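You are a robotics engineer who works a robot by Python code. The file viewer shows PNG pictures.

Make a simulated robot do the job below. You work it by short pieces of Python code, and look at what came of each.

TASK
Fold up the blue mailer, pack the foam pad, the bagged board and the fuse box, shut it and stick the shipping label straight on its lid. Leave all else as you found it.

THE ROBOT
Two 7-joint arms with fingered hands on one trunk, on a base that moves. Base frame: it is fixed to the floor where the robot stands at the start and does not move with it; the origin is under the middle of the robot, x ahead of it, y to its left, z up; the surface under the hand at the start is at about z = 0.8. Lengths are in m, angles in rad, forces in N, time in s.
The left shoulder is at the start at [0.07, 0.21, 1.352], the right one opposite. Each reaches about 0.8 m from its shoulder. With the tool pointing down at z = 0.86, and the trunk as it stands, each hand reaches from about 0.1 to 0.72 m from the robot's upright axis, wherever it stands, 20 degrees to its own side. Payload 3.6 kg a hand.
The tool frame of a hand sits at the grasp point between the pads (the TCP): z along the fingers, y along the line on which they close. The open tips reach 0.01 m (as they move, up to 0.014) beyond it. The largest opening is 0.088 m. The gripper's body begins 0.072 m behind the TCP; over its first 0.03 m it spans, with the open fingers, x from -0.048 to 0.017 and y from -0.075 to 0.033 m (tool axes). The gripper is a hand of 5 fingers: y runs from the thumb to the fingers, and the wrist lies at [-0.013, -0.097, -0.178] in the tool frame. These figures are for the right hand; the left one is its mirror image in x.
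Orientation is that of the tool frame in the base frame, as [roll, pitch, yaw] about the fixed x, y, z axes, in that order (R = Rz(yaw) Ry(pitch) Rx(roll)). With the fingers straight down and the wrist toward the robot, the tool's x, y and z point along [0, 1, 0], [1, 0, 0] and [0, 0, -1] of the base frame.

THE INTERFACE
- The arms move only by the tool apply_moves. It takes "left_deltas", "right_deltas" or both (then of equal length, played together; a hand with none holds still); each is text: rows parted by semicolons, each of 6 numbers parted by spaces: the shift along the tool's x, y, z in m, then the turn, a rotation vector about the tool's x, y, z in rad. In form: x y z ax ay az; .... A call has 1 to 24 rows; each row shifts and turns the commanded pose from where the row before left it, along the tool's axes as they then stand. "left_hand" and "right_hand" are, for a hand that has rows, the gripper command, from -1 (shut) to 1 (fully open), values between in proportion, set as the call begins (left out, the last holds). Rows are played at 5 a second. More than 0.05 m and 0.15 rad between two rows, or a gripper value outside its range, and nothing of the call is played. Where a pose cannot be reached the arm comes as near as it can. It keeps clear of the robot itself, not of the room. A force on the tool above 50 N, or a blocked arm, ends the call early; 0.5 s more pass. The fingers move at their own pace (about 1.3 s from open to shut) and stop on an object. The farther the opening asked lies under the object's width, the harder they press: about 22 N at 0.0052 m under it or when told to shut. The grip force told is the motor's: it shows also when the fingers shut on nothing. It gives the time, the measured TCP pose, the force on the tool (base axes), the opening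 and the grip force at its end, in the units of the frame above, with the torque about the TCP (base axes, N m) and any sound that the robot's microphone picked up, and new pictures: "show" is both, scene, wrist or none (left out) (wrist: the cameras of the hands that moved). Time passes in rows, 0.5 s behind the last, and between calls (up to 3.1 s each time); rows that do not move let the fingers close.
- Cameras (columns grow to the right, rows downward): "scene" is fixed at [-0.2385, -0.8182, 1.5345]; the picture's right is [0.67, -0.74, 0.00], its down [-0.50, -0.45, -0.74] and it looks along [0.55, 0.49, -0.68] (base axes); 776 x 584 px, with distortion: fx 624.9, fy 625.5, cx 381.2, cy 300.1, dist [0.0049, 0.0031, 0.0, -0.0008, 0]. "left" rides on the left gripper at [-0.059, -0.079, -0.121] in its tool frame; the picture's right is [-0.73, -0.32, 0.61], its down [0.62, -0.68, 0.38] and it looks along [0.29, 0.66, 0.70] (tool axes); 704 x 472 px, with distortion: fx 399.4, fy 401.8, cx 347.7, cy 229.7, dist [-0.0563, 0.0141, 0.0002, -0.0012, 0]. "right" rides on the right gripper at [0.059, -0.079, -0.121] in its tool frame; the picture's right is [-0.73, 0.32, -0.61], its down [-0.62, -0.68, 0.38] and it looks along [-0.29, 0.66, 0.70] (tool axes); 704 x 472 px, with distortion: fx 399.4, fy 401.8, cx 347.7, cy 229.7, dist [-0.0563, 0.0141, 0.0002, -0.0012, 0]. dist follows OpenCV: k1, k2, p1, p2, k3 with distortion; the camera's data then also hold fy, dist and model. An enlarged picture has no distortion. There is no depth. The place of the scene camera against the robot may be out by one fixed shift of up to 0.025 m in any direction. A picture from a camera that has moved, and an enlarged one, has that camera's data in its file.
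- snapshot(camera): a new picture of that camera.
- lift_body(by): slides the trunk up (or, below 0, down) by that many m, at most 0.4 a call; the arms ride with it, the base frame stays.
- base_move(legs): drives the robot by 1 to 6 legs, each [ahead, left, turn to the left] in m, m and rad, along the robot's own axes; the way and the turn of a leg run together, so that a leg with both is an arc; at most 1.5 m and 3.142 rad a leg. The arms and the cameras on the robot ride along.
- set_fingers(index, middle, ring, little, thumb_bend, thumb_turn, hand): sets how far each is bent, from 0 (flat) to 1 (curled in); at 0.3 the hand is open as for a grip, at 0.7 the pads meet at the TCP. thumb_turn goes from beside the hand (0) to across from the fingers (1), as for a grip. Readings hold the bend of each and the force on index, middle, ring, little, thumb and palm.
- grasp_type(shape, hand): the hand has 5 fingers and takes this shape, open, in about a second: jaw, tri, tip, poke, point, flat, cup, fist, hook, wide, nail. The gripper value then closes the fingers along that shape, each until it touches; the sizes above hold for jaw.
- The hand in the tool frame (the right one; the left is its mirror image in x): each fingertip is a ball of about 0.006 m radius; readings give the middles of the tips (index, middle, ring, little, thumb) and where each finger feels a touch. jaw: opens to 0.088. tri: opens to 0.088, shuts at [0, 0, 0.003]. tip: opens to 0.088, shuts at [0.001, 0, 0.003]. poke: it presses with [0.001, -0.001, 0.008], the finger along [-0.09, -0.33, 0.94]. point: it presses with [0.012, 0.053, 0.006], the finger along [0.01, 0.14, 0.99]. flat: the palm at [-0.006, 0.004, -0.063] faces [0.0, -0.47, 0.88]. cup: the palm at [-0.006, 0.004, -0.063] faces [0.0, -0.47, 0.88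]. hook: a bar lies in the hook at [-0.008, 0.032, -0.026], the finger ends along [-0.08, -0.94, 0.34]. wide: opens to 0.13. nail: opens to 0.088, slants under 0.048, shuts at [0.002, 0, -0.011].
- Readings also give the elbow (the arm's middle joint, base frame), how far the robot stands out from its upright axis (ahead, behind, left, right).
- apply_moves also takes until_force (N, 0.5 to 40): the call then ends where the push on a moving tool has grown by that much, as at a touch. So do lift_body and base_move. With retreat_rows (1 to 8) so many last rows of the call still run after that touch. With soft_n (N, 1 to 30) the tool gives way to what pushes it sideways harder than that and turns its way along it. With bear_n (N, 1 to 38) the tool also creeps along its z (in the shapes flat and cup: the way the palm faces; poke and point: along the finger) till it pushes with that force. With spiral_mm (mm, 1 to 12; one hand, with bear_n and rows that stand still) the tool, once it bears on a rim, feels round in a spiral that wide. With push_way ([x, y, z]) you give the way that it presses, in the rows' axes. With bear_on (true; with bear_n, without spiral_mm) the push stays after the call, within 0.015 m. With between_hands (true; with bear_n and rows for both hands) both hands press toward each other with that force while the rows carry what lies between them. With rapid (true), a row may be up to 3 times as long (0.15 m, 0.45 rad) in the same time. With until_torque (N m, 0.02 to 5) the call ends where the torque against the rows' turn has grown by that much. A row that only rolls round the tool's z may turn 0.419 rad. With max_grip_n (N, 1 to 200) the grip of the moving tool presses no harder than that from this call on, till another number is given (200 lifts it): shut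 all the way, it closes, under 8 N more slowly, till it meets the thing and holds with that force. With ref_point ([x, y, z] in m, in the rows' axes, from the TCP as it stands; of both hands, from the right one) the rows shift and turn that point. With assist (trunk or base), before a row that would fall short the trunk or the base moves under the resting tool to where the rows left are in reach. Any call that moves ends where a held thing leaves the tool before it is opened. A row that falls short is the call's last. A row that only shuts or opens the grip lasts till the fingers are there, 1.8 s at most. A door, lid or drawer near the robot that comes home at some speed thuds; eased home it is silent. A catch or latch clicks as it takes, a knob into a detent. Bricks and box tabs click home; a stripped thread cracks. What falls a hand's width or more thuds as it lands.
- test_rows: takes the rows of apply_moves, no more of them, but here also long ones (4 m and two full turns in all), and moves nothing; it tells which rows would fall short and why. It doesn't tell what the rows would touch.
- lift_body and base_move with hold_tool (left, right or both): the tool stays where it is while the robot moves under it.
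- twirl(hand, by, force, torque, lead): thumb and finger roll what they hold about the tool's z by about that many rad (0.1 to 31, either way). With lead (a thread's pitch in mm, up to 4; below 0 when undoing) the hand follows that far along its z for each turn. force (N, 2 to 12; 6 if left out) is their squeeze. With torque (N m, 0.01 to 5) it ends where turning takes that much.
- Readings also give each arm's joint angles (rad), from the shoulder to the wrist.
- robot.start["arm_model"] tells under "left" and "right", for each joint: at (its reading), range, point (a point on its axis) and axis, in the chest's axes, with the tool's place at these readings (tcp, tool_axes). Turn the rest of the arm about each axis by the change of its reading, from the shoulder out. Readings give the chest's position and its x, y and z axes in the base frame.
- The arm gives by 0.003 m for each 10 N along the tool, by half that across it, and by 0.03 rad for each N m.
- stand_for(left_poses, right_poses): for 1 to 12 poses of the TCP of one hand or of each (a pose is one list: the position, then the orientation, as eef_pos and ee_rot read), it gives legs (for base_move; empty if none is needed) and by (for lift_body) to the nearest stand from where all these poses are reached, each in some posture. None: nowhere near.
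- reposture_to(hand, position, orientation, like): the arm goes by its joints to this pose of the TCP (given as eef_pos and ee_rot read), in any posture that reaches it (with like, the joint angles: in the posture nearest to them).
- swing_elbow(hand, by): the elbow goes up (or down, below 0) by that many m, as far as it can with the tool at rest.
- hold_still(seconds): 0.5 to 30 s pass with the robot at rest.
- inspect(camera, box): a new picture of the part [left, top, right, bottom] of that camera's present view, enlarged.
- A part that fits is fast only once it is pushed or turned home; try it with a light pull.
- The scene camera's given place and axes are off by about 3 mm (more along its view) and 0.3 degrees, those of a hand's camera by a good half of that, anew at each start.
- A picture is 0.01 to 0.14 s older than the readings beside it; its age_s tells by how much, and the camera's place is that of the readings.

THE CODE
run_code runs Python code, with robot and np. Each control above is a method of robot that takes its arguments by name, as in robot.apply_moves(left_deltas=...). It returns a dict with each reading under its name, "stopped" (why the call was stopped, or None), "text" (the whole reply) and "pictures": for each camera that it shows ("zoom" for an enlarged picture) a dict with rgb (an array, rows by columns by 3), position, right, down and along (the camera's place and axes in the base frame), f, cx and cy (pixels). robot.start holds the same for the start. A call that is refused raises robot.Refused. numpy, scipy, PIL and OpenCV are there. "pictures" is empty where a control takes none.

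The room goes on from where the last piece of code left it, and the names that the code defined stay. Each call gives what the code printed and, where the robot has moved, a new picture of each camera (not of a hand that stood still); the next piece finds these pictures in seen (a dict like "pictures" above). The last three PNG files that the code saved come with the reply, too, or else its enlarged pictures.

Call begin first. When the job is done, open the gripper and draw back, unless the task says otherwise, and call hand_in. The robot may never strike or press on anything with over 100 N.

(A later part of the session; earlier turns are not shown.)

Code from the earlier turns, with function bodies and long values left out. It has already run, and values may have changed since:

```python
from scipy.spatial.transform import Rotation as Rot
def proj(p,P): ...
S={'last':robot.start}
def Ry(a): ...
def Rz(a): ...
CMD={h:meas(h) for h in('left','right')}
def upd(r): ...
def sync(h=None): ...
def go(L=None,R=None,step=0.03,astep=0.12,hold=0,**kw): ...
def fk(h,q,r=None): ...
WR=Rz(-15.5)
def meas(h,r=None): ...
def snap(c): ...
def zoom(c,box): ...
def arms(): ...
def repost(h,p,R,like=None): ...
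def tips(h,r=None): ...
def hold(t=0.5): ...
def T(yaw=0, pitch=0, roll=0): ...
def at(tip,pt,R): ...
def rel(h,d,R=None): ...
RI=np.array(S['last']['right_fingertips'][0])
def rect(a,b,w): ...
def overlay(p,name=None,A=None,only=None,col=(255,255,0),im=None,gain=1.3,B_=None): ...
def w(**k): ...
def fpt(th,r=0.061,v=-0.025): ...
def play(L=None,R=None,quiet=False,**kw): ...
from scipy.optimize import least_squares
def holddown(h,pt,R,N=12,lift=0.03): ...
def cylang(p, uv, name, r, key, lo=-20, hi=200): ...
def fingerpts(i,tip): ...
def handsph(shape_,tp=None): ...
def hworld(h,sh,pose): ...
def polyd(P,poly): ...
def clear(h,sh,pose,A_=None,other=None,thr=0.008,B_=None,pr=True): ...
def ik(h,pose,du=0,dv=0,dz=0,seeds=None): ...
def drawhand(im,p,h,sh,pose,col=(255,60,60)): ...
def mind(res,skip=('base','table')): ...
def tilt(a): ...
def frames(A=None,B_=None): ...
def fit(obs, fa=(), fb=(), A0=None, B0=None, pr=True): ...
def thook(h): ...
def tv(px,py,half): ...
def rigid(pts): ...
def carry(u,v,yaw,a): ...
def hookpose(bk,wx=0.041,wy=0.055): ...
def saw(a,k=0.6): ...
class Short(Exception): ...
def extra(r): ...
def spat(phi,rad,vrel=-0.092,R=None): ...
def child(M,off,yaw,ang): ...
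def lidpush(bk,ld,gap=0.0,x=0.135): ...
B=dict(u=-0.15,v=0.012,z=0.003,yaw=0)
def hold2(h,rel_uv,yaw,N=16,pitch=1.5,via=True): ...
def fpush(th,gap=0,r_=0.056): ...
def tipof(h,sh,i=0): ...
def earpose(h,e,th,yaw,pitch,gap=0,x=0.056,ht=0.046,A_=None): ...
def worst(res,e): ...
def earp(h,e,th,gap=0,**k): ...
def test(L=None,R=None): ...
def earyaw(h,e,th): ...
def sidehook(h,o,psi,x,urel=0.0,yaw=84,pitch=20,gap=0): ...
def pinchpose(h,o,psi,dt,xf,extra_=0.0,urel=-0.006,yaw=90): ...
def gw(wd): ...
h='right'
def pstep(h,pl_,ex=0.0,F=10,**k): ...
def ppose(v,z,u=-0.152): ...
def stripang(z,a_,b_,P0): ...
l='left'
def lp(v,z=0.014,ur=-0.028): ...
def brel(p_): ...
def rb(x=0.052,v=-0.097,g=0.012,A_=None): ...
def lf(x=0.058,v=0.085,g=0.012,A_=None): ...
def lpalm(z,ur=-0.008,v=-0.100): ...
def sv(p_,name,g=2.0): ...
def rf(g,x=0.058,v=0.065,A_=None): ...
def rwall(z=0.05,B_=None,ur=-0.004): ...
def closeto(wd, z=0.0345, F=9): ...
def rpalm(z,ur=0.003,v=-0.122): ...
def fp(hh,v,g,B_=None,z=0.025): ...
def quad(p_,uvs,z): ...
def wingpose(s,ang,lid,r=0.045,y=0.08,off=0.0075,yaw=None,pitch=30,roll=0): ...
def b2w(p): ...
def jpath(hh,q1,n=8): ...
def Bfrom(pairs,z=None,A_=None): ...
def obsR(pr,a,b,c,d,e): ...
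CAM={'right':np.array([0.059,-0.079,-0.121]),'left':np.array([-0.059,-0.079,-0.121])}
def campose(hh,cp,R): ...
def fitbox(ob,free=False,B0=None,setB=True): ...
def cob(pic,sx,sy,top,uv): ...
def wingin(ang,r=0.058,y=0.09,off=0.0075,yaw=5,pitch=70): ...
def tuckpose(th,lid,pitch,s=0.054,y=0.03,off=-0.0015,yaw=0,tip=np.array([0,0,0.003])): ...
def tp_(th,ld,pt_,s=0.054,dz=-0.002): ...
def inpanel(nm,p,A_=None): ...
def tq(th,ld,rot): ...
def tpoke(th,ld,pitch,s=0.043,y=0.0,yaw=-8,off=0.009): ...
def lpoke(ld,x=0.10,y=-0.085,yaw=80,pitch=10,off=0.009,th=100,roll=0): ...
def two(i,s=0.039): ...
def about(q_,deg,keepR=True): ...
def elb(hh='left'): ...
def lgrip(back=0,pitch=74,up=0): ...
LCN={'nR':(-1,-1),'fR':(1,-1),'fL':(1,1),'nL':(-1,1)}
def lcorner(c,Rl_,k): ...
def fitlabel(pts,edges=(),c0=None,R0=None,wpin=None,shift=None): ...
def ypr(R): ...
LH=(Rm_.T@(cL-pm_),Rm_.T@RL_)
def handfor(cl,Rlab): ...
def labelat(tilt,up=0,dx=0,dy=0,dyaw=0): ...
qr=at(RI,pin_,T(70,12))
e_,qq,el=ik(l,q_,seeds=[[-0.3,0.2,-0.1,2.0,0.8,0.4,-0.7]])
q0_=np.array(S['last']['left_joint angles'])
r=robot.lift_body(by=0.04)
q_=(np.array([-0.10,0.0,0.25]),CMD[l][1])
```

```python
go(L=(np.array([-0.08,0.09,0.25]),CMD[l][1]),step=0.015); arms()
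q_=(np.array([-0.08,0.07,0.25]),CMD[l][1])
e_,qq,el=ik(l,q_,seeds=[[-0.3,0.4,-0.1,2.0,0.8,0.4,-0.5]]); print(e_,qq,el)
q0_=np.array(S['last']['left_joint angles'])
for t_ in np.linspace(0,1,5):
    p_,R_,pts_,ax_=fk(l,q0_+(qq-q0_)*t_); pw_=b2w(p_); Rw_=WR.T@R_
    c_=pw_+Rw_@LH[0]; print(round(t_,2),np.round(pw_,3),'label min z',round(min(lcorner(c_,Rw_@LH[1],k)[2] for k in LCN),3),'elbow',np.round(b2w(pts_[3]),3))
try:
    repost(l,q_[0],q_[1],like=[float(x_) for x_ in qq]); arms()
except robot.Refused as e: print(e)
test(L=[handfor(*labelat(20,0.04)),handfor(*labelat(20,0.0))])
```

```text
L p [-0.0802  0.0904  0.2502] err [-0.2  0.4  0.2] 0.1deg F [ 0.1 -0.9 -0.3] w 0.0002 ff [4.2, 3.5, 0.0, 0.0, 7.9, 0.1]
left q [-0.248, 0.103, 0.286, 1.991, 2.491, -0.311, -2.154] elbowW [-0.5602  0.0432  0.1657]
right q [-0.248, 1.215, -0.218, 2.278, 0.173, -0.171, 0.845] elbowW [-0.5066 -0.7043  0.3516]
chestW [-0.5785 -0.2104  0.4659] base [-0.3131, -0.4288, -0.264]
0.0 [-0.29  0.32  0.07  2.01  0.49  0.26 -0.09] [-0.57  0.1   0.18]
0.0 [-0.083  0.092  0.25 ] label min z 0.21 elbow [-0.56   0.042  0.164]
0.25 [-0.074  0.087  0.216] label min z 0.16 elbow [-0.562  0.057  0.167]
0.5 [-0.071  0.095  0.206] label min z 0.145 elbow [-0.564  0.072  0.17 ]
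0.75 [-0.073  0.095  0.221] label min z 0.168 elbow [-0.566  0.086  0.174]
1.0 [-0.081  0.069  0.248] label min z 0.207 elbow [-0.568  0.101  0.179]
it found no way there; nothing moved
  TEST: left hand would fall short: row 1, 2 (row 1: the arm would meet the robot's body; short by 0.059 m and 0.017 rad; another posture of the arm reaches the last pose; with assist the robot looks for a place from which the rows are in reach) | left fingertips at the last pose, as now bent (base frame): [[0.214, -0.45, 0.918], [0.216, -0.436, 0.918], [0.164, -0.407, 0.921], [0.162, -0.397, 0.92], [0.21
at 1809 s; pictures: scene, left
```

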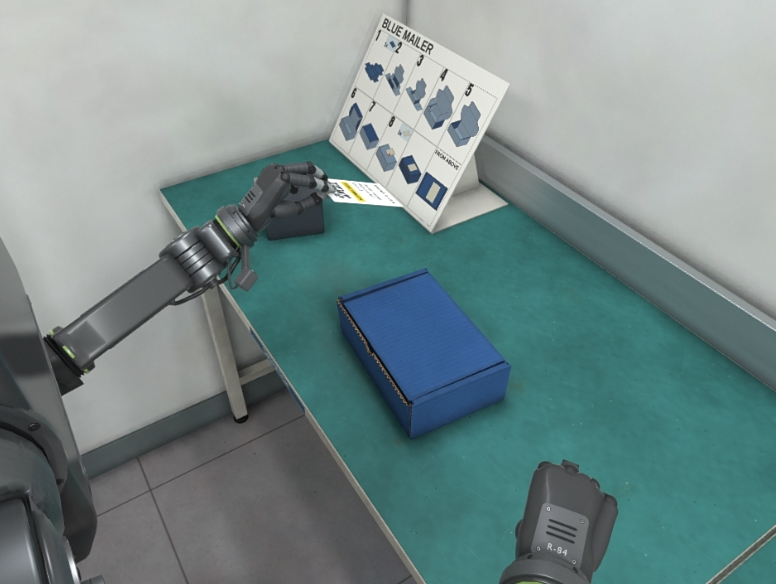

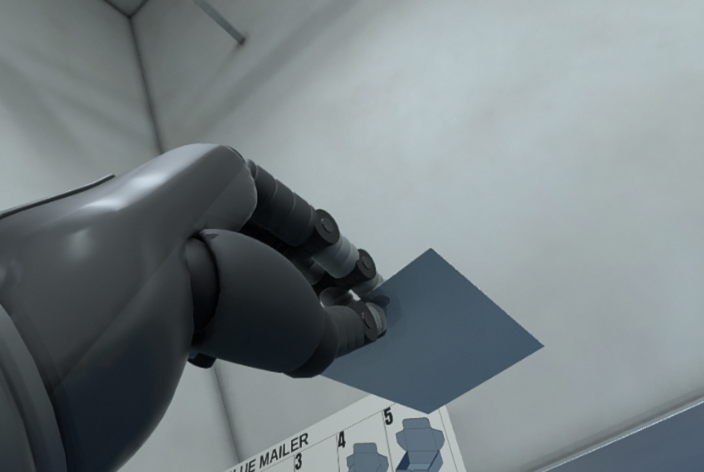

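```python
def fkW(hh,q):
    p_,R_,_,_=fk(hh,q); return b2w(p_),WR.T@R_
qa=np.array([-0.2,0.3,0.1,2.15,0.5,-0.3,-0.1]); pa,Ra=fkW(l,qa); print(pa,Ra[:,2])
q0_=np.array(S['last']['left_joint angles'])
for t_ in np.linspace(0,1,5):
    pw_,Rw_=fkW(l,q0_+(qa-q0_)*t_); c_=pw_+Rw_@LH[0]; print(round(t_,2),np.round(pw_,3),'label min z',round(min(lcorner(c_,Rw_@LH[1],k)[2] for k in LCN),3))
try:
    repost(l,pa,Ra,like=[float(x_) for x_ in qa]); arms()
except robot.Refused as e: print(e)
```

```text
[-0.0631  0.0412  0.2446] [ 0.8353 -0.1419 -0.5312]
0.0 [-0.083  0.092  0.25 ] label min z 0.21
0.25 [-0.076  0.059  0.246] label min z 0.195
0.5 [-0.072  0.041  0.239] label min z 0.177
0.75 [-0.067  0.037  0.236] label min z 0.167
1.0 [-0.063  0.041  0.245] label min z 0.174
it found no way there; nothing moved
at 1809 s; pictures: scene
```

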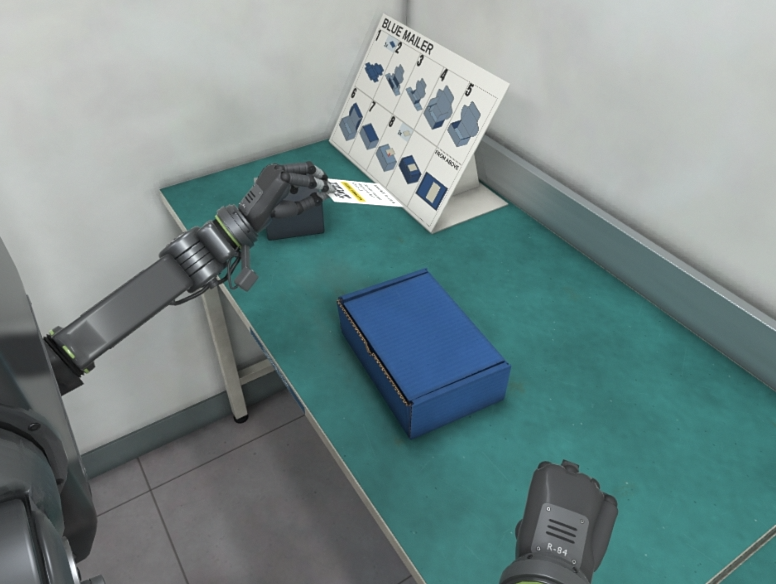

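```python
path_=[fkW(l,q0_+(qa-q0_)*t_) for t_ in np.linspace(0.125,1,8)]
test(L=path_)
for q_ in path_:
    go(L=q_,step=0.015,astep=0.05,quiet=True); print(np.round(S['last']['left_joint angles'],2),np.round(elb(),3),S['last']['left_finger forces'])
```

```text
TEST: every row is in reach | left fingertips at the last pose, as now bent (base frame): [[0.254, -0.333, 1.046], [0.26, -0.319, 1.047], [0.217, -0.284, 1.069], [0.217, -0.273, 1.071], [0.252, -0.324, 1.039]]
[-0.26  0.19  0.22  2.02  2.48 -0.26 -2.09] [-0.564  0.065  0.169] [4.3, 3.5, 0.1, 0.0, 7.8, 0.1]
[-0.27  0.29  0.16  2.04  2.46 -0.19 -2.03] [-0.56   0.094  0.175] [4.0, 3.4, 0.0, 0.0, 7.3, 0.1]
[-0.27  0.39  0.09  2.05  2.46 -0.11 -1.98] [-0.561  0.116  0.188] [4.5, 3.1, 0.0, 0.0, 7.6, 0.0]
[-0.27  0.49  0.03  2.07  2.47 -0.01 -1.94] [-0.556  0.145  0.198] [4.3, 2.7, 0.0, 0.0, 7.0, 0.0]
[-0.26  0.57 -0.03  2.1   2.5   0.08 -1.91] [-0.548  0.168  0.211] [4.3, 2.9, 0.0, 0.1, 7.1, 0.0]
[-0.24  0.63 -0.08  2.12  2.46  0.18 -1.83] [-0.542  0.18   0.216] [3.9, 3.4, 0.0, 0.0, 7.2, 0.0]
[-0.22  0.67 -0.11  2.13  2.48  0.26 -1.83] [-0.539  0.19   0.221] [3.9, 3.3, 0.1, 0.0, 7.3, 0.0]
[-0.2   0.7  -0.13  2.16  2.5   0.34 -1.84] [-0.532  0.194  0.229] [4.3, 3.8, 0.1, 0.0, 8.0, 0.1]
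at 1815 s; pictures: scene, left
```

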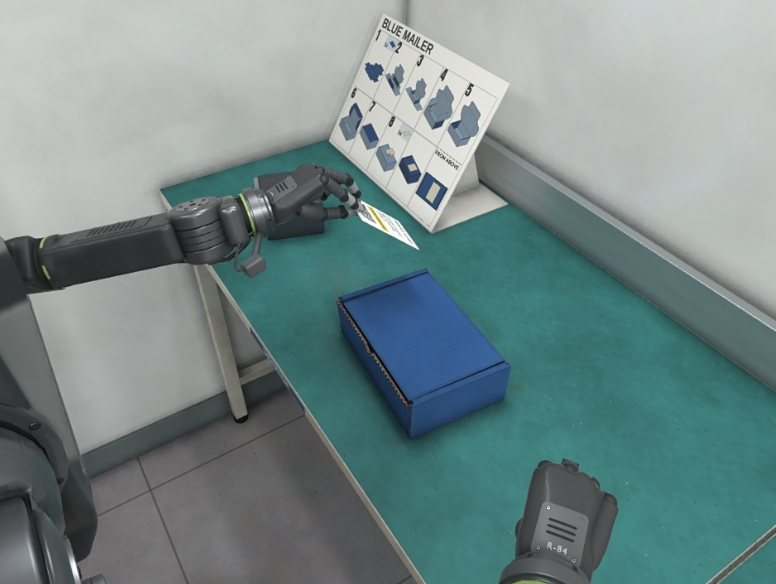

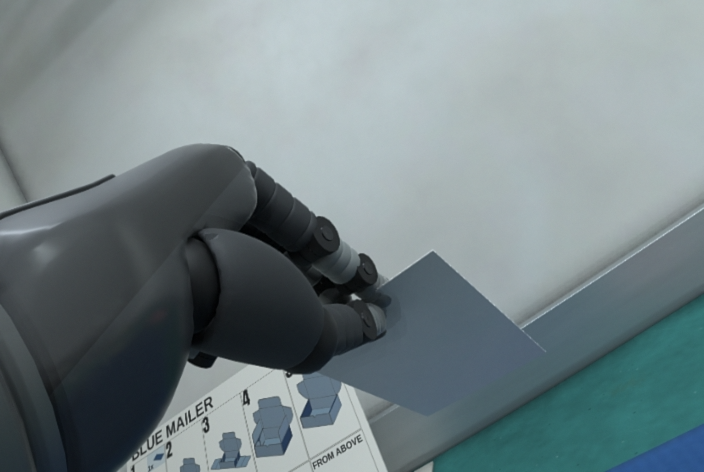

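```python
Rn=CMD[l][1]
wl=[(np.array([-0.07,-0.05,0.22]),Rn),handfor(*labelat(22,0.06)),handfor(*labelat(20,0.02)),handfor(*labelat(20,0.0))]
o_=test(L=wl)
if 'fall short' not in o_['text']:
    go(L=wl[:2],step=0.012,astep=0.05,hold=1); arms()
qr1=(np.array([-0.0,-0.23,0.16]),T(70,15)); test(R=[(np.array([-0.06,-0.32,0.19]),T(55,28)),qr1])
```

```text
TEST: every row is in reach | left fingertips at the last pose, as now bent (base frame): [[0.215, -0.45, 0.918], [0.218, -0.435, 0.919], [0.165, -0.407, 0.921], [0.162, -0.396, 0.92], [0.213, -0.443, 0.91]]
L p [-0.0691 -0.084   0.18  ] err [ 0.9 -0.3  1.3] 0.1deg F [-0.9  0.6 -0.1] w 0.0002 ff [4.7, 3.7, 0.0, 0.0, 8.3, 0.0]
left q [-0.113, 0.255, -0.513, 1.773, 1.093, 0.721, -0.923] elbowW [-0.522   0.0639  0.1679]
right q [-0.248, 1.215, -0.218, 2.279, 0.171, -0.173, 0.843] elbowW [-0.5066 -0.7043  0.3516]
chestW [-0.5792 -0.2109  0.4669] base [-0.3131, -0.4288, -0.264]
  TEST: every row is in reach | right fingertips at the last pose, as now bent (base frame): [[0.241, -0.597, 0.959], [0.24, -0.615, 0.999], [0.248, -0.626, 1.004], [0.255, -0.634, 1.01], [0.231, -0.606, 0.994]]
at 1819 s; pictures: scene, left
```

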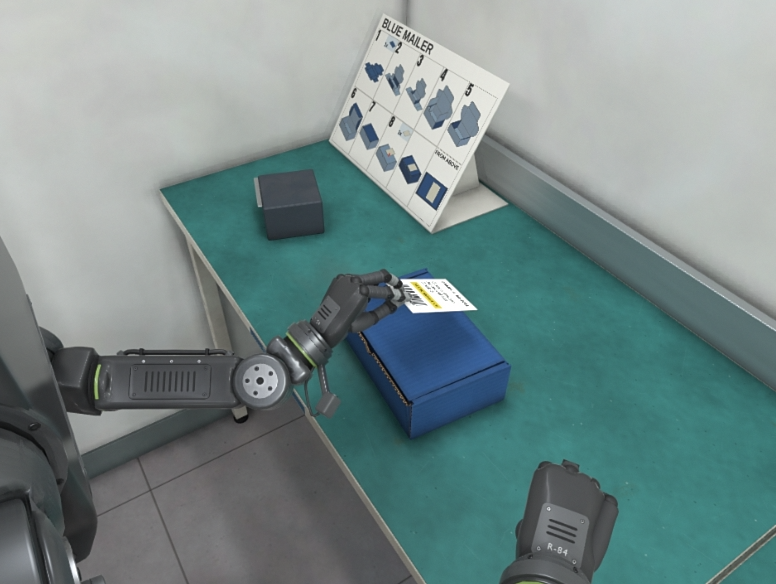

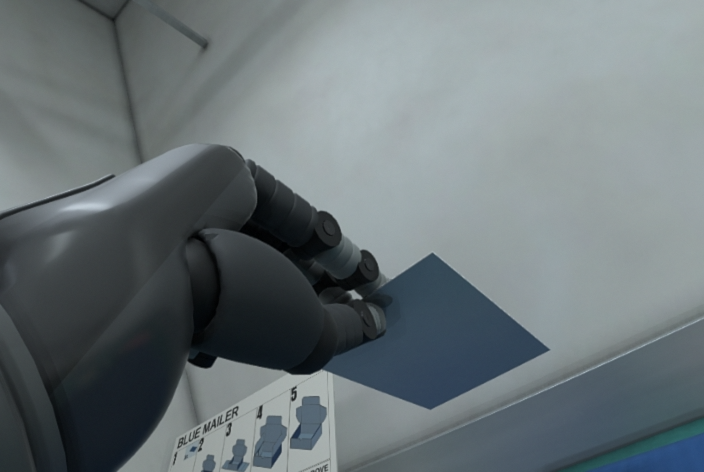

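```python
zs=zoom('scene',[330,255,530,445]); sv(zs,'a.png',1.3)
qr1=(np.array([-0.0,-0.235,0.17]),T(70,12))
go(R=[(np.array([-0.06,-0.32,0.19]),T(55,28)),qr1],step=0.025,hold=2)
pr=snap('right'); sv(pr,'r.png',1.4); arms()
```

```text
R p [-0.0011 -0.2331  0.1717] err [-1.1  1.9  1.7] 0.2deg F [-0.1 -0.4 -0.6] w 0.0 ff [0.0, 0.1, 0.1, 0.0, 0.0, 0.1]
left q [-0.117, 0.257, -0.513, 1.775, 1.091, 0.723, -0.922] elbowW [-0.5205  0.0657  0.1663]
right q [1.836, 0.276, -2.567, 1.395, 0.637, 0.358, 1.178] elbowW [-0.2122 -0.4867  0.5244]
chestW [-0.5757 -0.2096  0.4675] base [-0.3131, -0.4288, -0.264]
at 1822 s; pictures: scene, right, a.png, r.png
```

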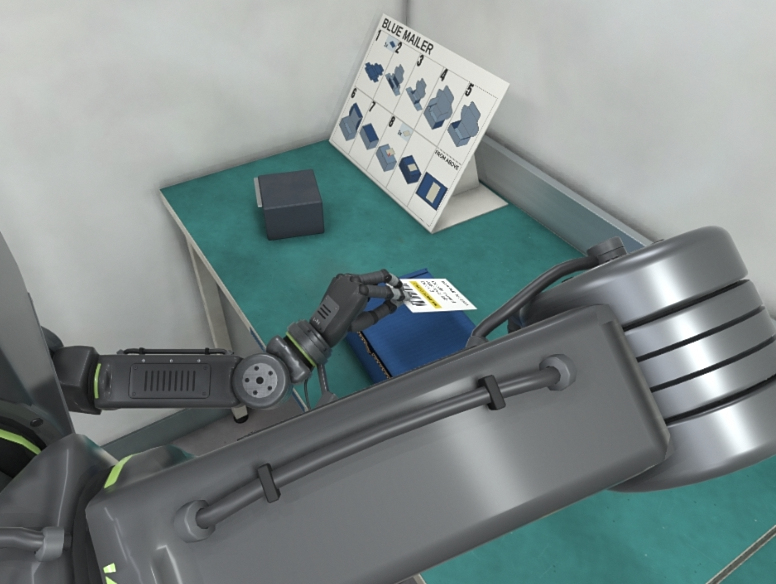

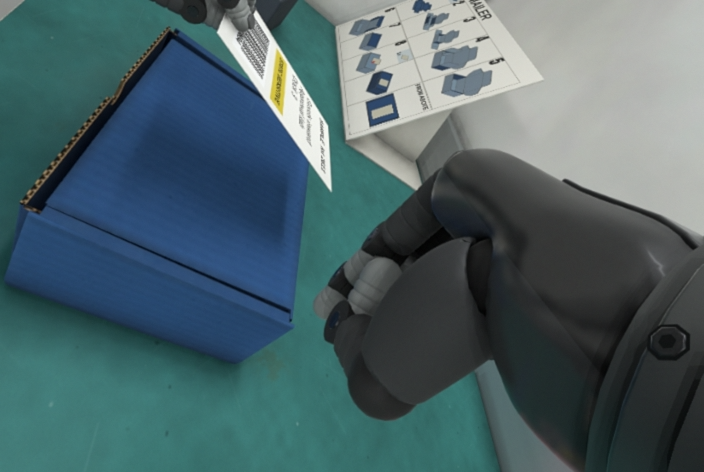

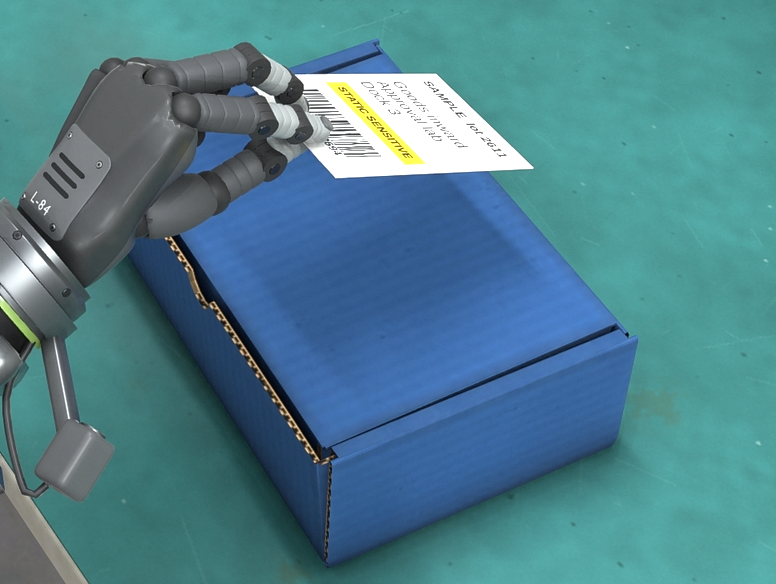

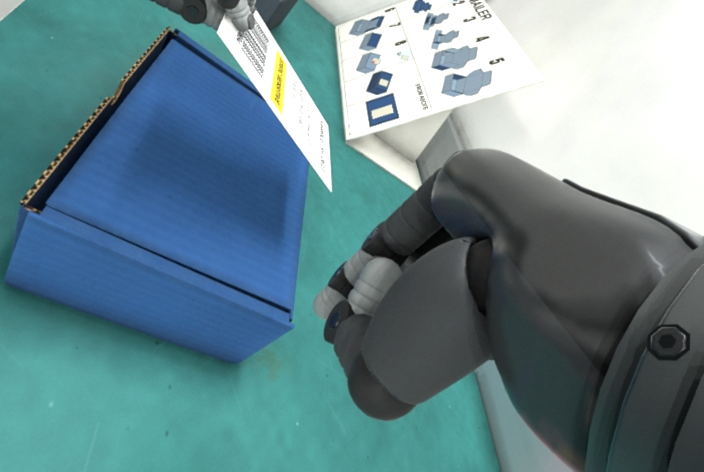

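```python
zl=zoom('left',[310,235,560,415]); sv(zl,'a.png',1.8)
zr=zoom('right',[0,10,350,375]); sv(zr,'b.png',1.5)
```

```text
at 1822 s; pictures: a.png, b.png
```

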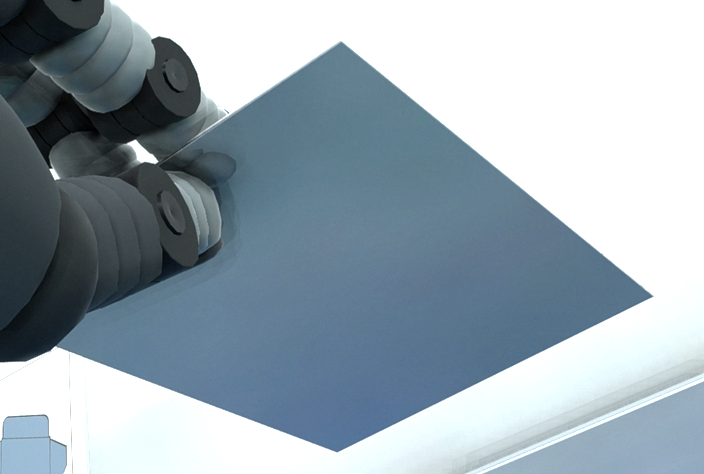

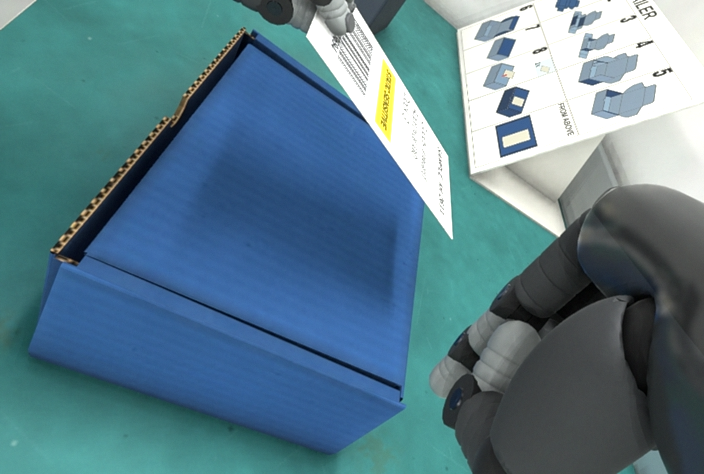

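```python
def P2(pic,p): return np.array(proj(pic,p)).ravel()[:2]
def joint(boxobs,labobs,edges,cams,c0,R0,wpin=None,B0=None):
    B0=B0 or B; idx={id(p):i for i,grp in enumerate(cams) for p in grp}
    def f(x):
        c=c0+x[:3]; R=Rot.from_rotvec(x[3:6]).as_matrix()@R0; out=[]
        sh=lambda pic: x[9+3*idx[id(pic)]:12+3*idx[id(pic)]] if id(pic) in idx else 0
        for pic,loc_,uv,wt in boxobs:
            p_=Rz(B0['yaw']+x[8])@np.array([loc_[0],loc_[1],0])+np.array([B0['u']+x[6],B0['v']+x[7],loc_[2]])
            out+=list((P2(pic,p_+sh(pic))-uv)*wt)
        for pic,k,uv,wt in labobs: out+=list((P2(pic,lcorner(c,R,k)+sh(pic))-uv)*wt)
        for pic,(k1,k2),uv,wt in edges:
            a=P2(pic,lcorner(c,R,k1)+sh(pic)); b=P2(pic,lcorner(c,R,k2)+sh(pic)); t=(b-a)/np.linalg.norm(b-a); out.append((t[0]*(uv[1]-a[1])-t[1]*(uv[0]-a[0]))*wt)
        if wpin is not None: out.append(R[:,2]@(wpin-c)*700)
        return out+list(x[9:]*300)
    n=9+3*len(cams); r_=least_squares(f,np.zeros(n),x_scale=[.01]*3+[.1]*3+[.01,.01,1]+[.01]*(n-9)); x=r_.x
    print('res',np.round(r_.fun,1),'shifts',np.round(x[9:],4))
    return c0+x[:3],Rot.from_rotvec(x[3:6]).as_matrix()@R0,dict(B0,u=B0['u']+x[6],v=B0['v']+x[7],yaw=B0['yaw']+x[8]),x[9:]
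DB=(0.0773,0.1145,0.0768)
bo=[(zr,(-DB[0],-DB[1],0.001),(29,353),1),(zr,(DB[0],-DB[1],0.001),(334,453),1),(zr,(DB[0],-DB[1],DB[2]),(405,406),1),(zr,(-0.0735,-0.1055,0.0765),(86,255),.6),(zr,(-0.0735,0.1055,0.0765),(250,41),.6),
    (zs,(-DB[0],-DB[1],0.001),(328,567),.5),(zs,(DB[0],-DB[1],0.001),(616,444),.5),(zs,(DB[0],-DB[1],DB[2]),(638,337),.5),(zs,(DB[0],DB[1],DB[2]),(378,39),.5),(zs,(-0.0735,-0.1055,0.0765),(326,450),.3)]
lo=[(zl,'nR',(341,41),.7),(zl,'fR',(654,296),.7),(zl,'fL',(337,452),.7),(zr,'nR',(306,36),1),(zr,'fR',(453,239),1),(zr,'fL',(448,156),1),(zs,'nR',(335,178),.5),(zs,'fR',(533,168),.5),(zs,'fL',(436,74),.5)]
ed=[(zl,('nL','fL'),(58,347),.7),(zl,('nL','nR'),(229,112),.7)]
pm_,Rm_=meas(l)
cL,RL_,B2,shf=joint(bo,lo,ed,[[zr],[zs]],pm_+Rm_@LH[0],Rm_@LH[1],wpin=pm_+Rm_@np.array([0,0,0.003]))
print(cL,ypr(RL_),B2, 'pinch',RL_.T@(pm_+Rm_@np.array([0,0,0.003])-cL))
```

```text
res [-0.4  1.4 -2.2  0.7  0.9 -0.8  1.6 -1.3  1.8 -0.9 -0.   1.3 -0.7 -0.4 -0.4 -0.4 -0.3  1.7  1.5 -1.4 -0.5 -0.8  0.1 -0.1 -0.6 -0.5  0.3 -0.6 -1.   0.8 -0.3
  0.2  0.6 -0.5  0.6 -0.3 -0.8 -0.2  0.2 -1.5  1.4  1.4  0.2 -0.4 -0.3 -0.5  0.4] shifts [ 0.0047  0.0008 -0.0014 -0.0011 -0.0018  0.0013]
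[-0.0241 -0.0842  0.1582] [-2.46 23.01 -1.55] {'u': np.float64(-0.024162202397644716), 'v': np.float64(-0.06702976294021157), 'z': 0.003, 'yaw': np.float64(-5.356256379311873), 'tilt': 0} pinch [-0.0473 -0.0007  0.0019]
at 1822 s; pictures: none, as the robot has not moved
```

```python
B.update(B2); LH=(Rm_.T@(cL-pm_),Rm_.T@RL_)
off_=CMD[l][0]-pm_
q_=handfor(*labelat(20,0.010)); print(q_[0],off_); clear(l,'shut',q_,thr=0.02)
go(L=(q_[0]+off_,q_[1]),step=0.008,astep=0.03,hold=3)
zl=zoom('left',[310,235,560,415]); sv(zl,'a.png',1.8)
zr=zoom('right',[0,10,350,375]); sv(zr,'b.png',1.5)
pm_,Rm_=meas(l); cP,RP_=pm_+Rm_@LH[0],Rm_@LH[1]
print({k:(np.round(P2(zl,lcorner(cP,RP_,k))).tolist(),np.round(P2(zr,lcorner(cP,RP_,k)+shf[:3])).tolist()) for k in LCN})
```

```text
[-0.0689 -0.0833  0.1256] [-0.0002 -0.0008 -0.0006]
left shut | 
L p [-0.0689 -0.0835  0.1261] err [0.2 0.5 1.1] 0.4deg F [ 0.5 -0.8 -0.2] w 0.0002 ff [4.7, 3.7, 0.1, 0.1, 8.4, 0.1]
{'nR': ([329.0, 58.0], [241.0, 136.0]), 'fR': ([644.0, 308.0], [397.0, 296.0]), 'fL': ([329.0, 461.0], [408.0, 212.0]), 'nL': ([-60.0, 317.0], [287.0, 60.0])}
at 1825 s; pictures: scene, left, a.png, b.png
```

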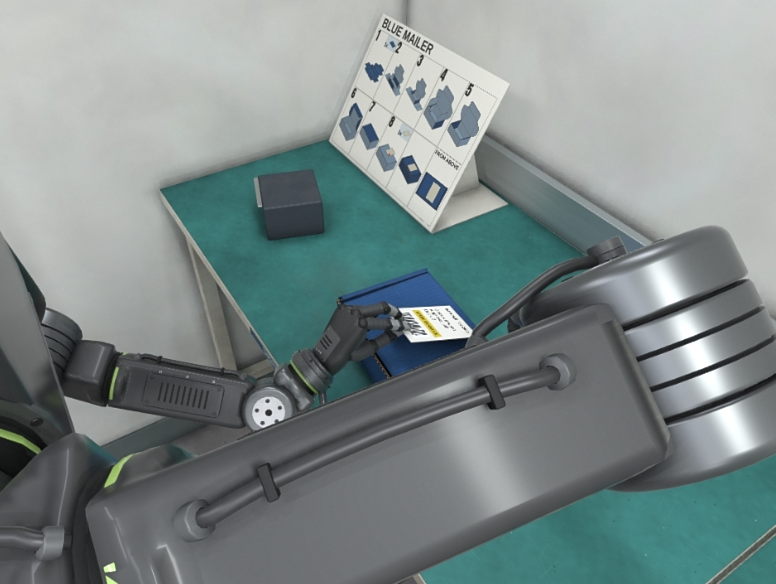

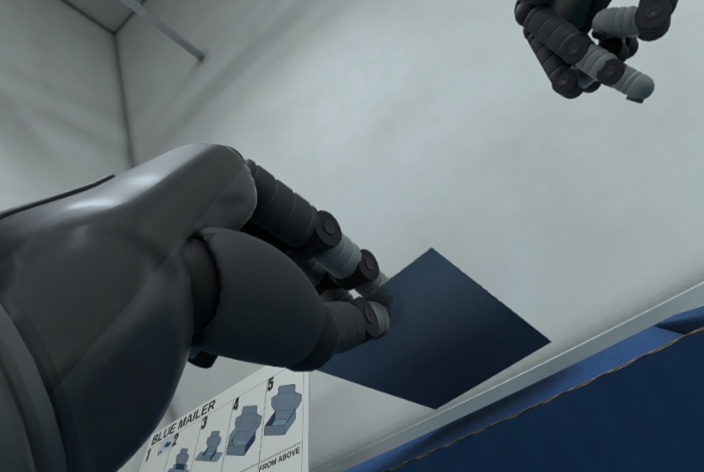

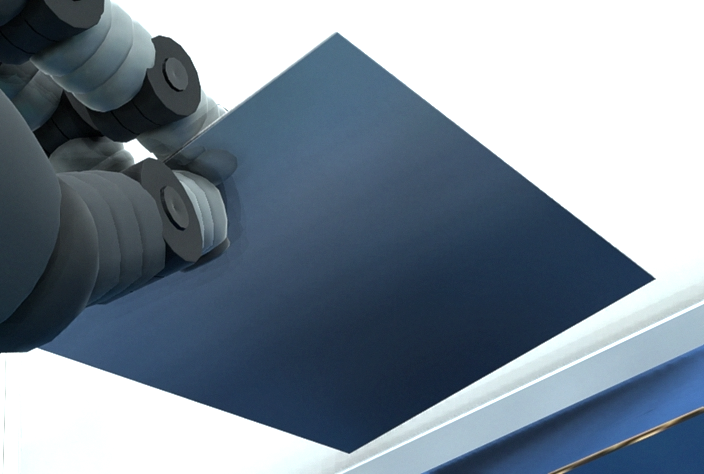

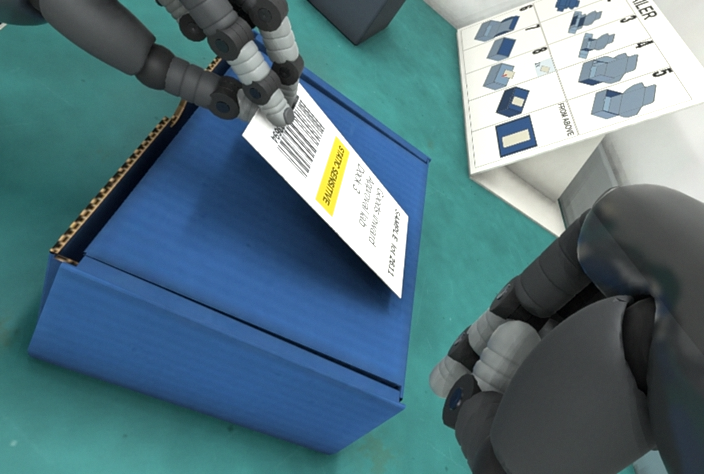

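```python
hold(0.6)
zl=zoom('left',[310,235,560,415]); zr=zoom('right',[0,10,350,375])
pm_,Rm_=meas(l); print(zl['position']-(pm_+Rm_@CAM['left']))
def boxR(zr): return [(zr,(-DB[0],-DB[1],0.001),(29,353),1),(zr,(DB[0],-DB[1],0.001),(334,453),1),(zr,(DB[0],-DB[1],DB[2]),(405,406),1),(zr,(-0.0735,-0.1055,0.0765),(86,255),.6),(zr,(-0.0735,0.1055,0.0765),(250,41),.6),(zr,(DB[0],DB[1],DB[2]),(431,160),1)]
lo=[(zl,'nR',(337,33),.7),(zl,'fR',(656,279),.7),(zl,'fL',(350,453),.7),(zr,'nR',(243,137),1),(zr,'fR',(401,298),1),(zr,'fL',(408,216),1)]
ed=[(zl,('nL','fL'),(40,348),.7),(zl,('nL','nR'),(231,110),.7),(zr,('nL','fL'),(301,83),1)]
cL,RL_,B2,shf=joint(boxR(zr),lo,ed,[[zr]],pm_+Rm_@LH[0],Rm_@LH[1],wpin=pm_+Rm_@np.array([0,0,0.003]))
print(cL,ypr(RL_),B2)
Bs=dict(B); B.update(B2); print({k:np.round(brel(lcorner(cL,RL_,k))+[0,0,0.003],4).tolist() for k in LCN})
```

```text
[-0.001  -0.0027  0.0018]
res [-0.1  1.7 -2.5  0.5  0.4 -0.9  1.7 -1.   1.5 -0.7 -0.8 -0.1 -0.1 -0.5 -0.   0.3 -0.8  0.   0.1 -1.9  0.2  0.9  0.5  0.9  0.5 -1.  -0.8  1.   1.6  0.6 -0.6] shifts [ 0.0052  0.0021 -0.0019]
[-0.0223 -0.0909  0.1085] [-6.48 19.59 -3.42] {'u': np.float64(-0.024614945236168848), 'v': np.float64(-0.06796434543109159), 'z': 0.003, 'yaw': np.float64(-5.279983153130074), 'tilt': 0}
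{'nR': [-0.0493, -0.0596, 0.1297], 'fR': [0.0581, -0.0618, 0.0915], 'fL': [0.0581, 0.0143, 0.0872], 'nL': [-0.0493, 0.0165, 0.1254]}
at 1826 s; pictures: scene, 1472_zoom.png, 1473_zoom.png
```

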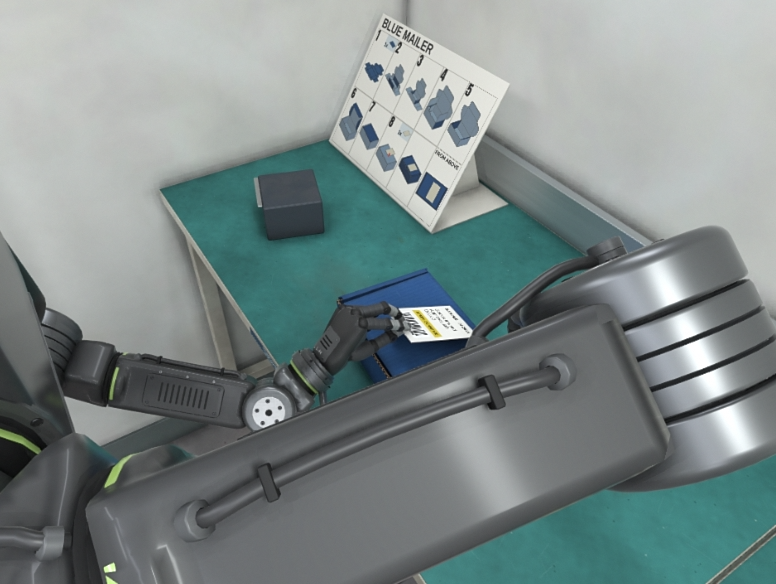

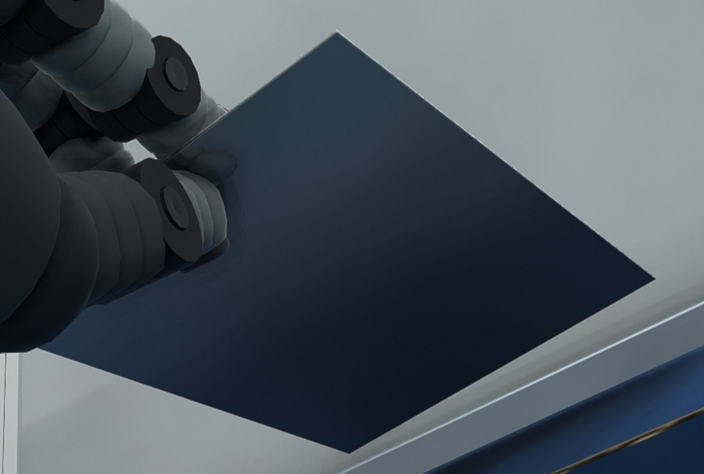

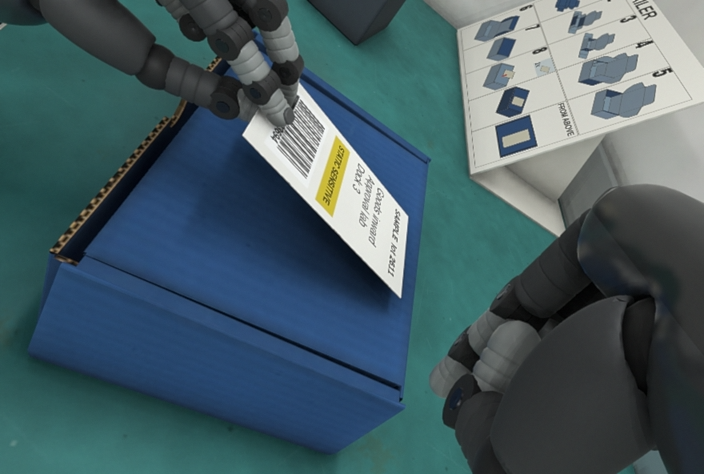

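```python
LH=(Rm_.T@(cL-pm_),Rm_.T@RL_)
off_=CMD[l][0]-pm_
q_=handfor(*labelat(20,0.004)); print(q_[0],off_); clear(l,'shut',q_,thr=0.02)
go(L=(q_[0]+off_,q_[1]),step=0.003,astep=0.02,hold=4)
zl=zoom('left',[310,235,560,415]); sv(zl,'a.png',1.8)
zr=zoom('right',[0,10,350,375]); sv(zr,'b.png',1.5)
pm_,Rm_=meas(l); cP,RP_=pm_+Rm_@LH[0],Rm_@LH[1]
print({k:(np.round(P2(zl,lcorner(cP,RP_,k))).tolist(),np.round(P2(zr,lcorner(cP,RP_,k)+shf[:3])).tolist()) for k in LCN})
```

```text
[-0.0691 -0.0815  0.1192] [-0.0003 -0.0006 -0.0012]
left shut | F/thumb1:19 F/thumb2:19 lid/thumb2:20
L p [-0.0701 -0.0819  0.1183] err [-0.6  0.1  0.3] 0.4deg F [-0.4 -0.5 -0.3] w 0.0002 ff [4.6, 4.0, 0.1, 0.0, 8.5, 0.1]
{'nR': ([339.0, 19.0], [231.0, 148.0]), 'fR': ([661.0, 273.0], [388.0, 303.0]), 'fL': ([350.0, 449.0], [400.0, 219.0]), 'nL': ([-47.0, 311.0], [279.0, 71.0])}
at 1827 s; pictures: scene, left, a.png, b.png
```

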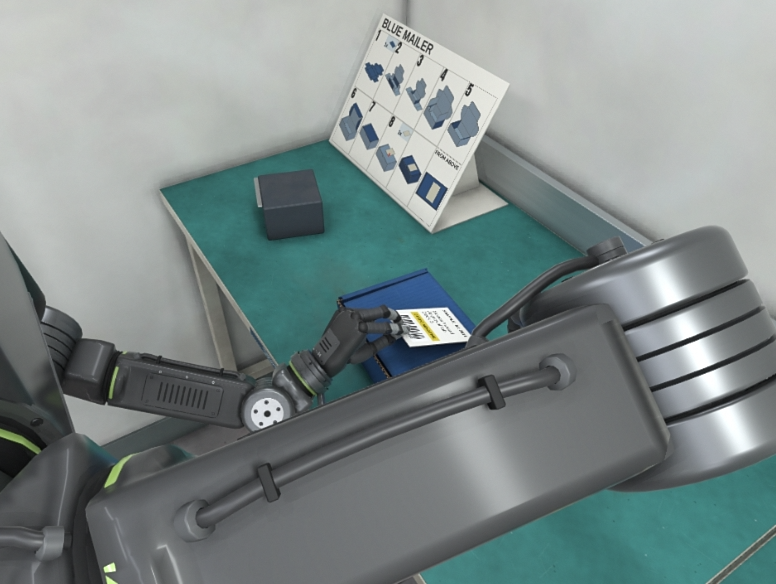

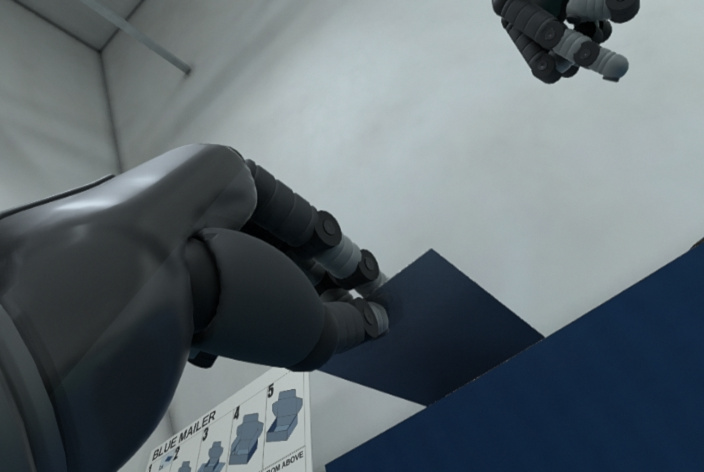

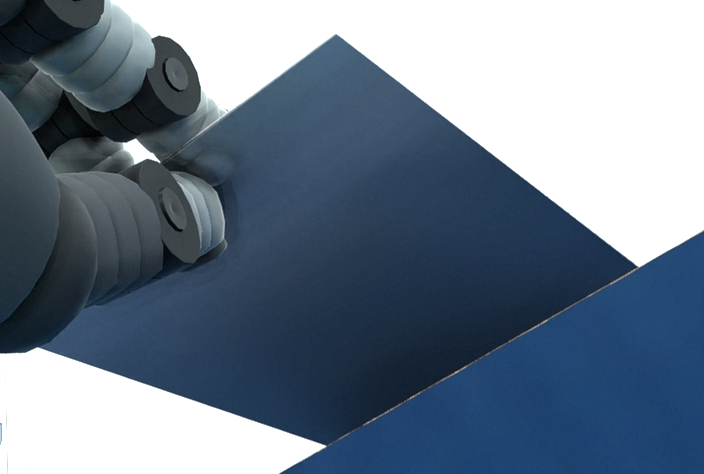

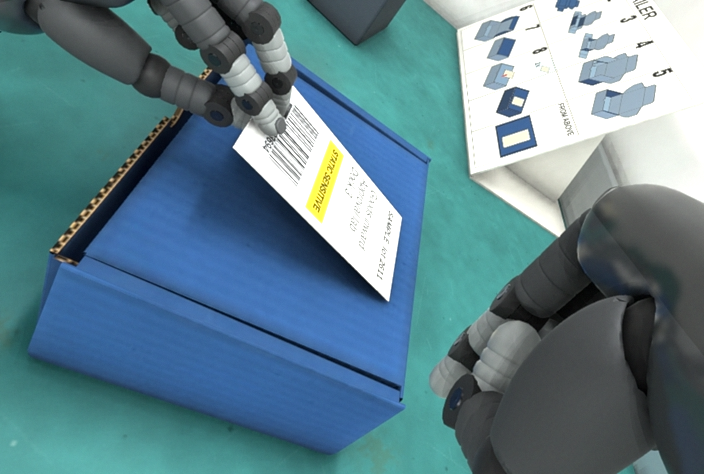

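```python
lo=[(zl,'nR',(336,34),.7),(zr,'nR',(233,148),1),(zr,'fR',(389,302),1),(zr,'fL',(402,218),1)]
ed=[(zl,('nL','fL'),(40,348),.7),(zl,('nL','fL'),(326,445),.7),(zl,('nR','fR'),(638,266),.7),(zl,('nL','nR'),(231,110),.7),(zr,('nL','fL'),(295,88),1)]
cL,RL_,B2,shf2=joint(boxR(zr),lo,ed,[[zr],[zl]],cP,RP_,wpin=pm_+Rm_@np.array([0,0,0.003]))
print(cL,ypr(RL_),B2)
Bs=dict(B); B.update(B2); print({k:np.round(brel(lcorner(cL,RL_,k))+[0,0,0.003],4).tolist() for k in LCN}); B.update(Bs)
```

```text
res [-0.3  1.6 -2.3  0.5  0.7 -0.9  1.6 -1.1  1.6 -0.9 -0.6 -0.2 -0.2 -0.5  0.  -0.3 -0.   0.4  0.1 -0.1  0.   0.2 -0.3 -0.6 -0.1  0.3  0.6  0.2 -0.5 -0.8 -0.2
 -0.1] shifts [ 0.0019  0.0007 -0.0016 -0.0027 -0.0006 -0.0004]
[-0.0196 -0.0862  0.0997] [-5.33 20.12  0.22] {'u': np.float64(-0.02133846241051171), 'v': np.float64(-0.06656350342577405), 'z': 0.003, 'yaw': np.float64(-5.283356547974097), 'tilt': 0}
{'nR': [-0.0501, -0.0574, 0.1192], 'fR': [0.0569, -0.0575, 0.08], 'fL': [0.0571, 0.0187, 0.0803], 'nL': [-0.0499, 0.0188, 0.1195]}
at 1827 s; pictures: none, as the robot has not moved
```

```python
bx=Rz(B['yaw'])@np.array([1,0,0])
go(L=rel(l,(0,0,-0.0035)),step=0.001,hold=1)
go(L=rel(l,-0.0013*bx+np.array([0,0,-0.004])),step=0.001,hold=2)
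zr=zoom('right',[0,10,350,375]); sv(zr,'b.png',1.5)
print(S['last']['text'][-200:] if 'sound' in S['last']['text'] else '')
```

```text
L p [-0.0692 -0.0821  0.1152] err [ 0.3 -0.1  0.7] 0.4deg F [-0.1  0.6  0.3] w 0.0002 ff [4.5, 4.0, 0.0, 0.0, 8.5, 0.0]
L p [-0.0703 -0.0821  0.1113] err [ 0.4 -0.2  0.8] 0.3deg F [-0.7  0.1 -0.6] w 0.0002 ff [4.6, 3.8, 0.1, 0.0, 8.5, 0.0]
at 1830 s; pictures: scene, left, b.png
```

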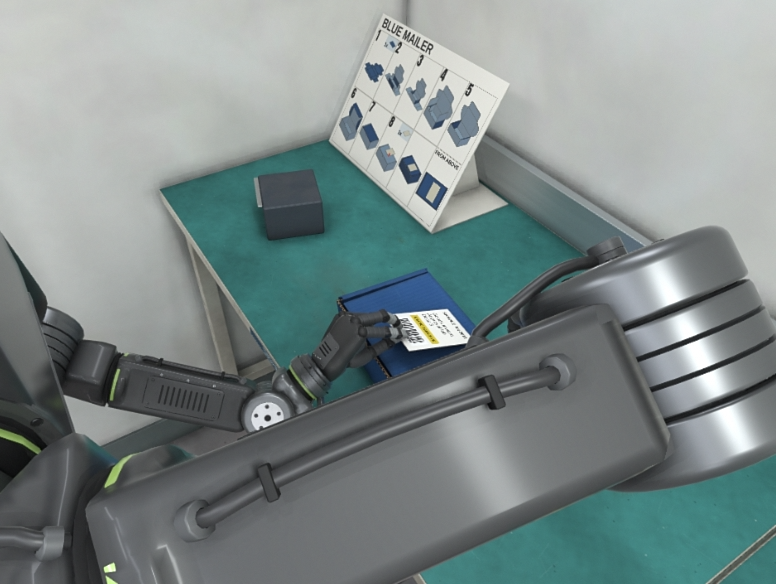

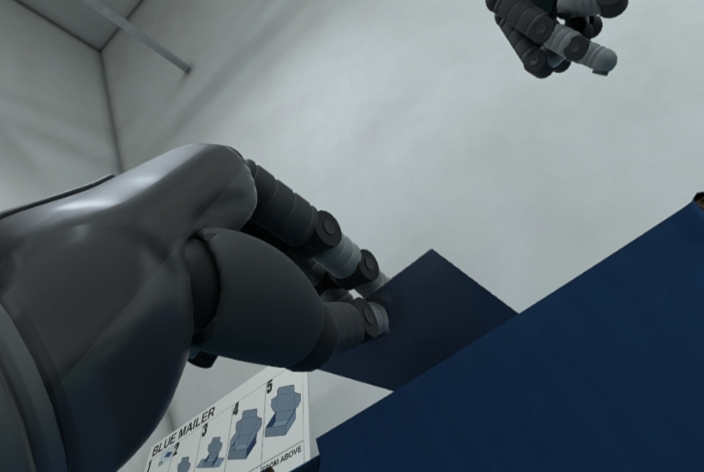

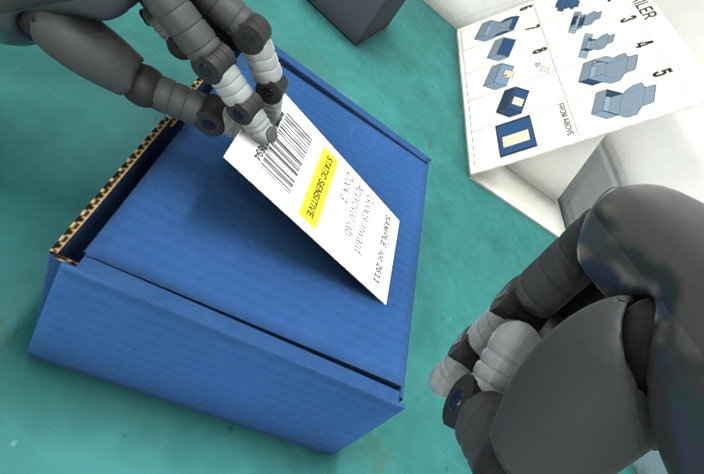

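```python
lo=[(zr,'nR',(223,155),1),(zr,'fR',(386,304),1),(zr,'fL',(399,221),1)]
ed=[(zr,('nL','fL'),(286,95),1)]
pm_,Rm_=meas(l)
cL,RL_,B2,shf2=joint(boxR(zr),lo,ed,[[zr]],cL-[0,0,0.005],RL_@Ry(-2),wpin=pm_+Rm_@np.array([0,0,0.003]))
print(ypr(RL_),B2,shf2)
B.update(B2); print({k:np.round(brel(lcorner(cL,RL_,k))+[0,0,0.003],4).tolist() for k in LCN})
# box as the right arm sees it
BR=dict(B,u=B['u']+shf2[0],v=B['v']+shf2[1]); print(BR)
def lidpt(x,y,z): return np.array([BR['u'],BR['v'],0])+Rz(BR['yaw'])@np.array([x,y,0])+[0,0,z]
Rp_=T(66,12)
q1=at(RI,lidpt(0.044,-0.03,0.125),Rp_); q2=at(RI,lidpt(0.045,-0.0196,0.097),Rp_)
clear(h,'poke',q2,other=(l,'shut',meas(l)),thr=0.02); test(R=[q1,q2,(q2[0]-[0,0,0.015],Rp_)])
```

```text
res [-0.3  1.6 -2.3  0.5  0.7 -0.9  1.6 -1.1  1.6 -0.9 -0.5 -0.2  0.1 -0.1  0.   0.3  0.  -0.2 -0.   0.2 -0.2  0.  -0.5] shifts [-0.0005  0.     -0.0016]
[-5.74 17.75 -0.55] {'u': np.float64(-0.01893219895415043), 'v': np.float64(-0.06605124982226072), 'z': 0.003, 'yaw': np.float64(-5.283423867559275), 'tilt': 0} [-0.0005  0.     -0.0016]
{'nR': [-0.052, -0.0566, 0.1123], 'fR': [0.0566, -0.0575, 0.0775], 'fL': [0.057, 0.0187, 0.0768], 'nL': [-0.0516, 0.0196, 0.1116]}
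{'u': np.float64(-0.01943758607407525), 'v': np.float64(-0.0660165366610967), 'z': 0.003, 'yaw': np.float64(-5.283423867559275), 'tilt': 0}
right poke | lid/index3:13
  TEST: every row is in reach | right fingertips at the last pose, as now bent (base frame): [[0.303, -0.47, 0.883], [0.302, -0.486, 0.924], [0.31, -0.498, 0.929], [0.316, -0.506, 0.935], [0.294, -0.476, 0.918]]
at 1830 s; pictures: scene
```

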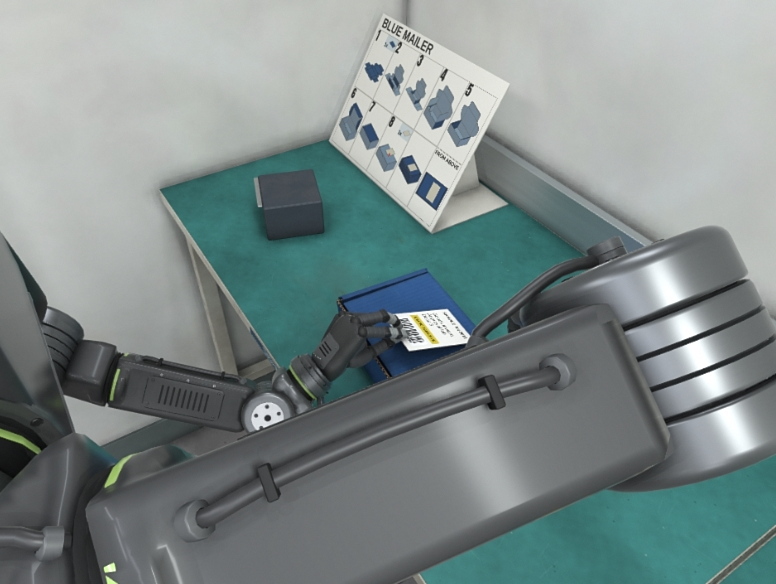

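```python
q2=at(RI,lidpt(0.046,-0.0196,0.096),Rp_)
go(R=[q1,q2],step=0.015,hold=2)
print(tips(h)[0]-lidpt(0.046,-0.0196,0.096))
go(R=rel(h,(0,0,-0.014)),step=0.001,until_force=2)
print(tips(h)[0], S['last']['left_finger forces'])
pr=snap('right'); sv(pr,'r.png',1.4)
```

```text
R p [ 0.0273 -0.0885  0.0992] err [0.7 2.7 1.1] 0.1deg F [-0.3 -0.2 -1. ] w 0.0 ff [0.0, 0.0, 0.1, 0.0, 0.0, 0.1]
[0.001  0.0034 0.0007]
  STOP: stopped in row 12 (right hand): the force on the tool changed by as much as was asked; the commanded pose now 
R p [ 0.0266 -0.0875  0.0888] err [0. 0. 0.] 0.0deg F [ 1.  -0.2  0.5] w 0.0 ff [0.3, 0.1, 0.0, 0.0, 0.0, 0.1]
[ 0.0247 -0.0861  0.0864] [4.3, 3.7, 0.0, 0.0, 8.1, 0.0]
at 1837 s; pictures: scene, right, r.png
```

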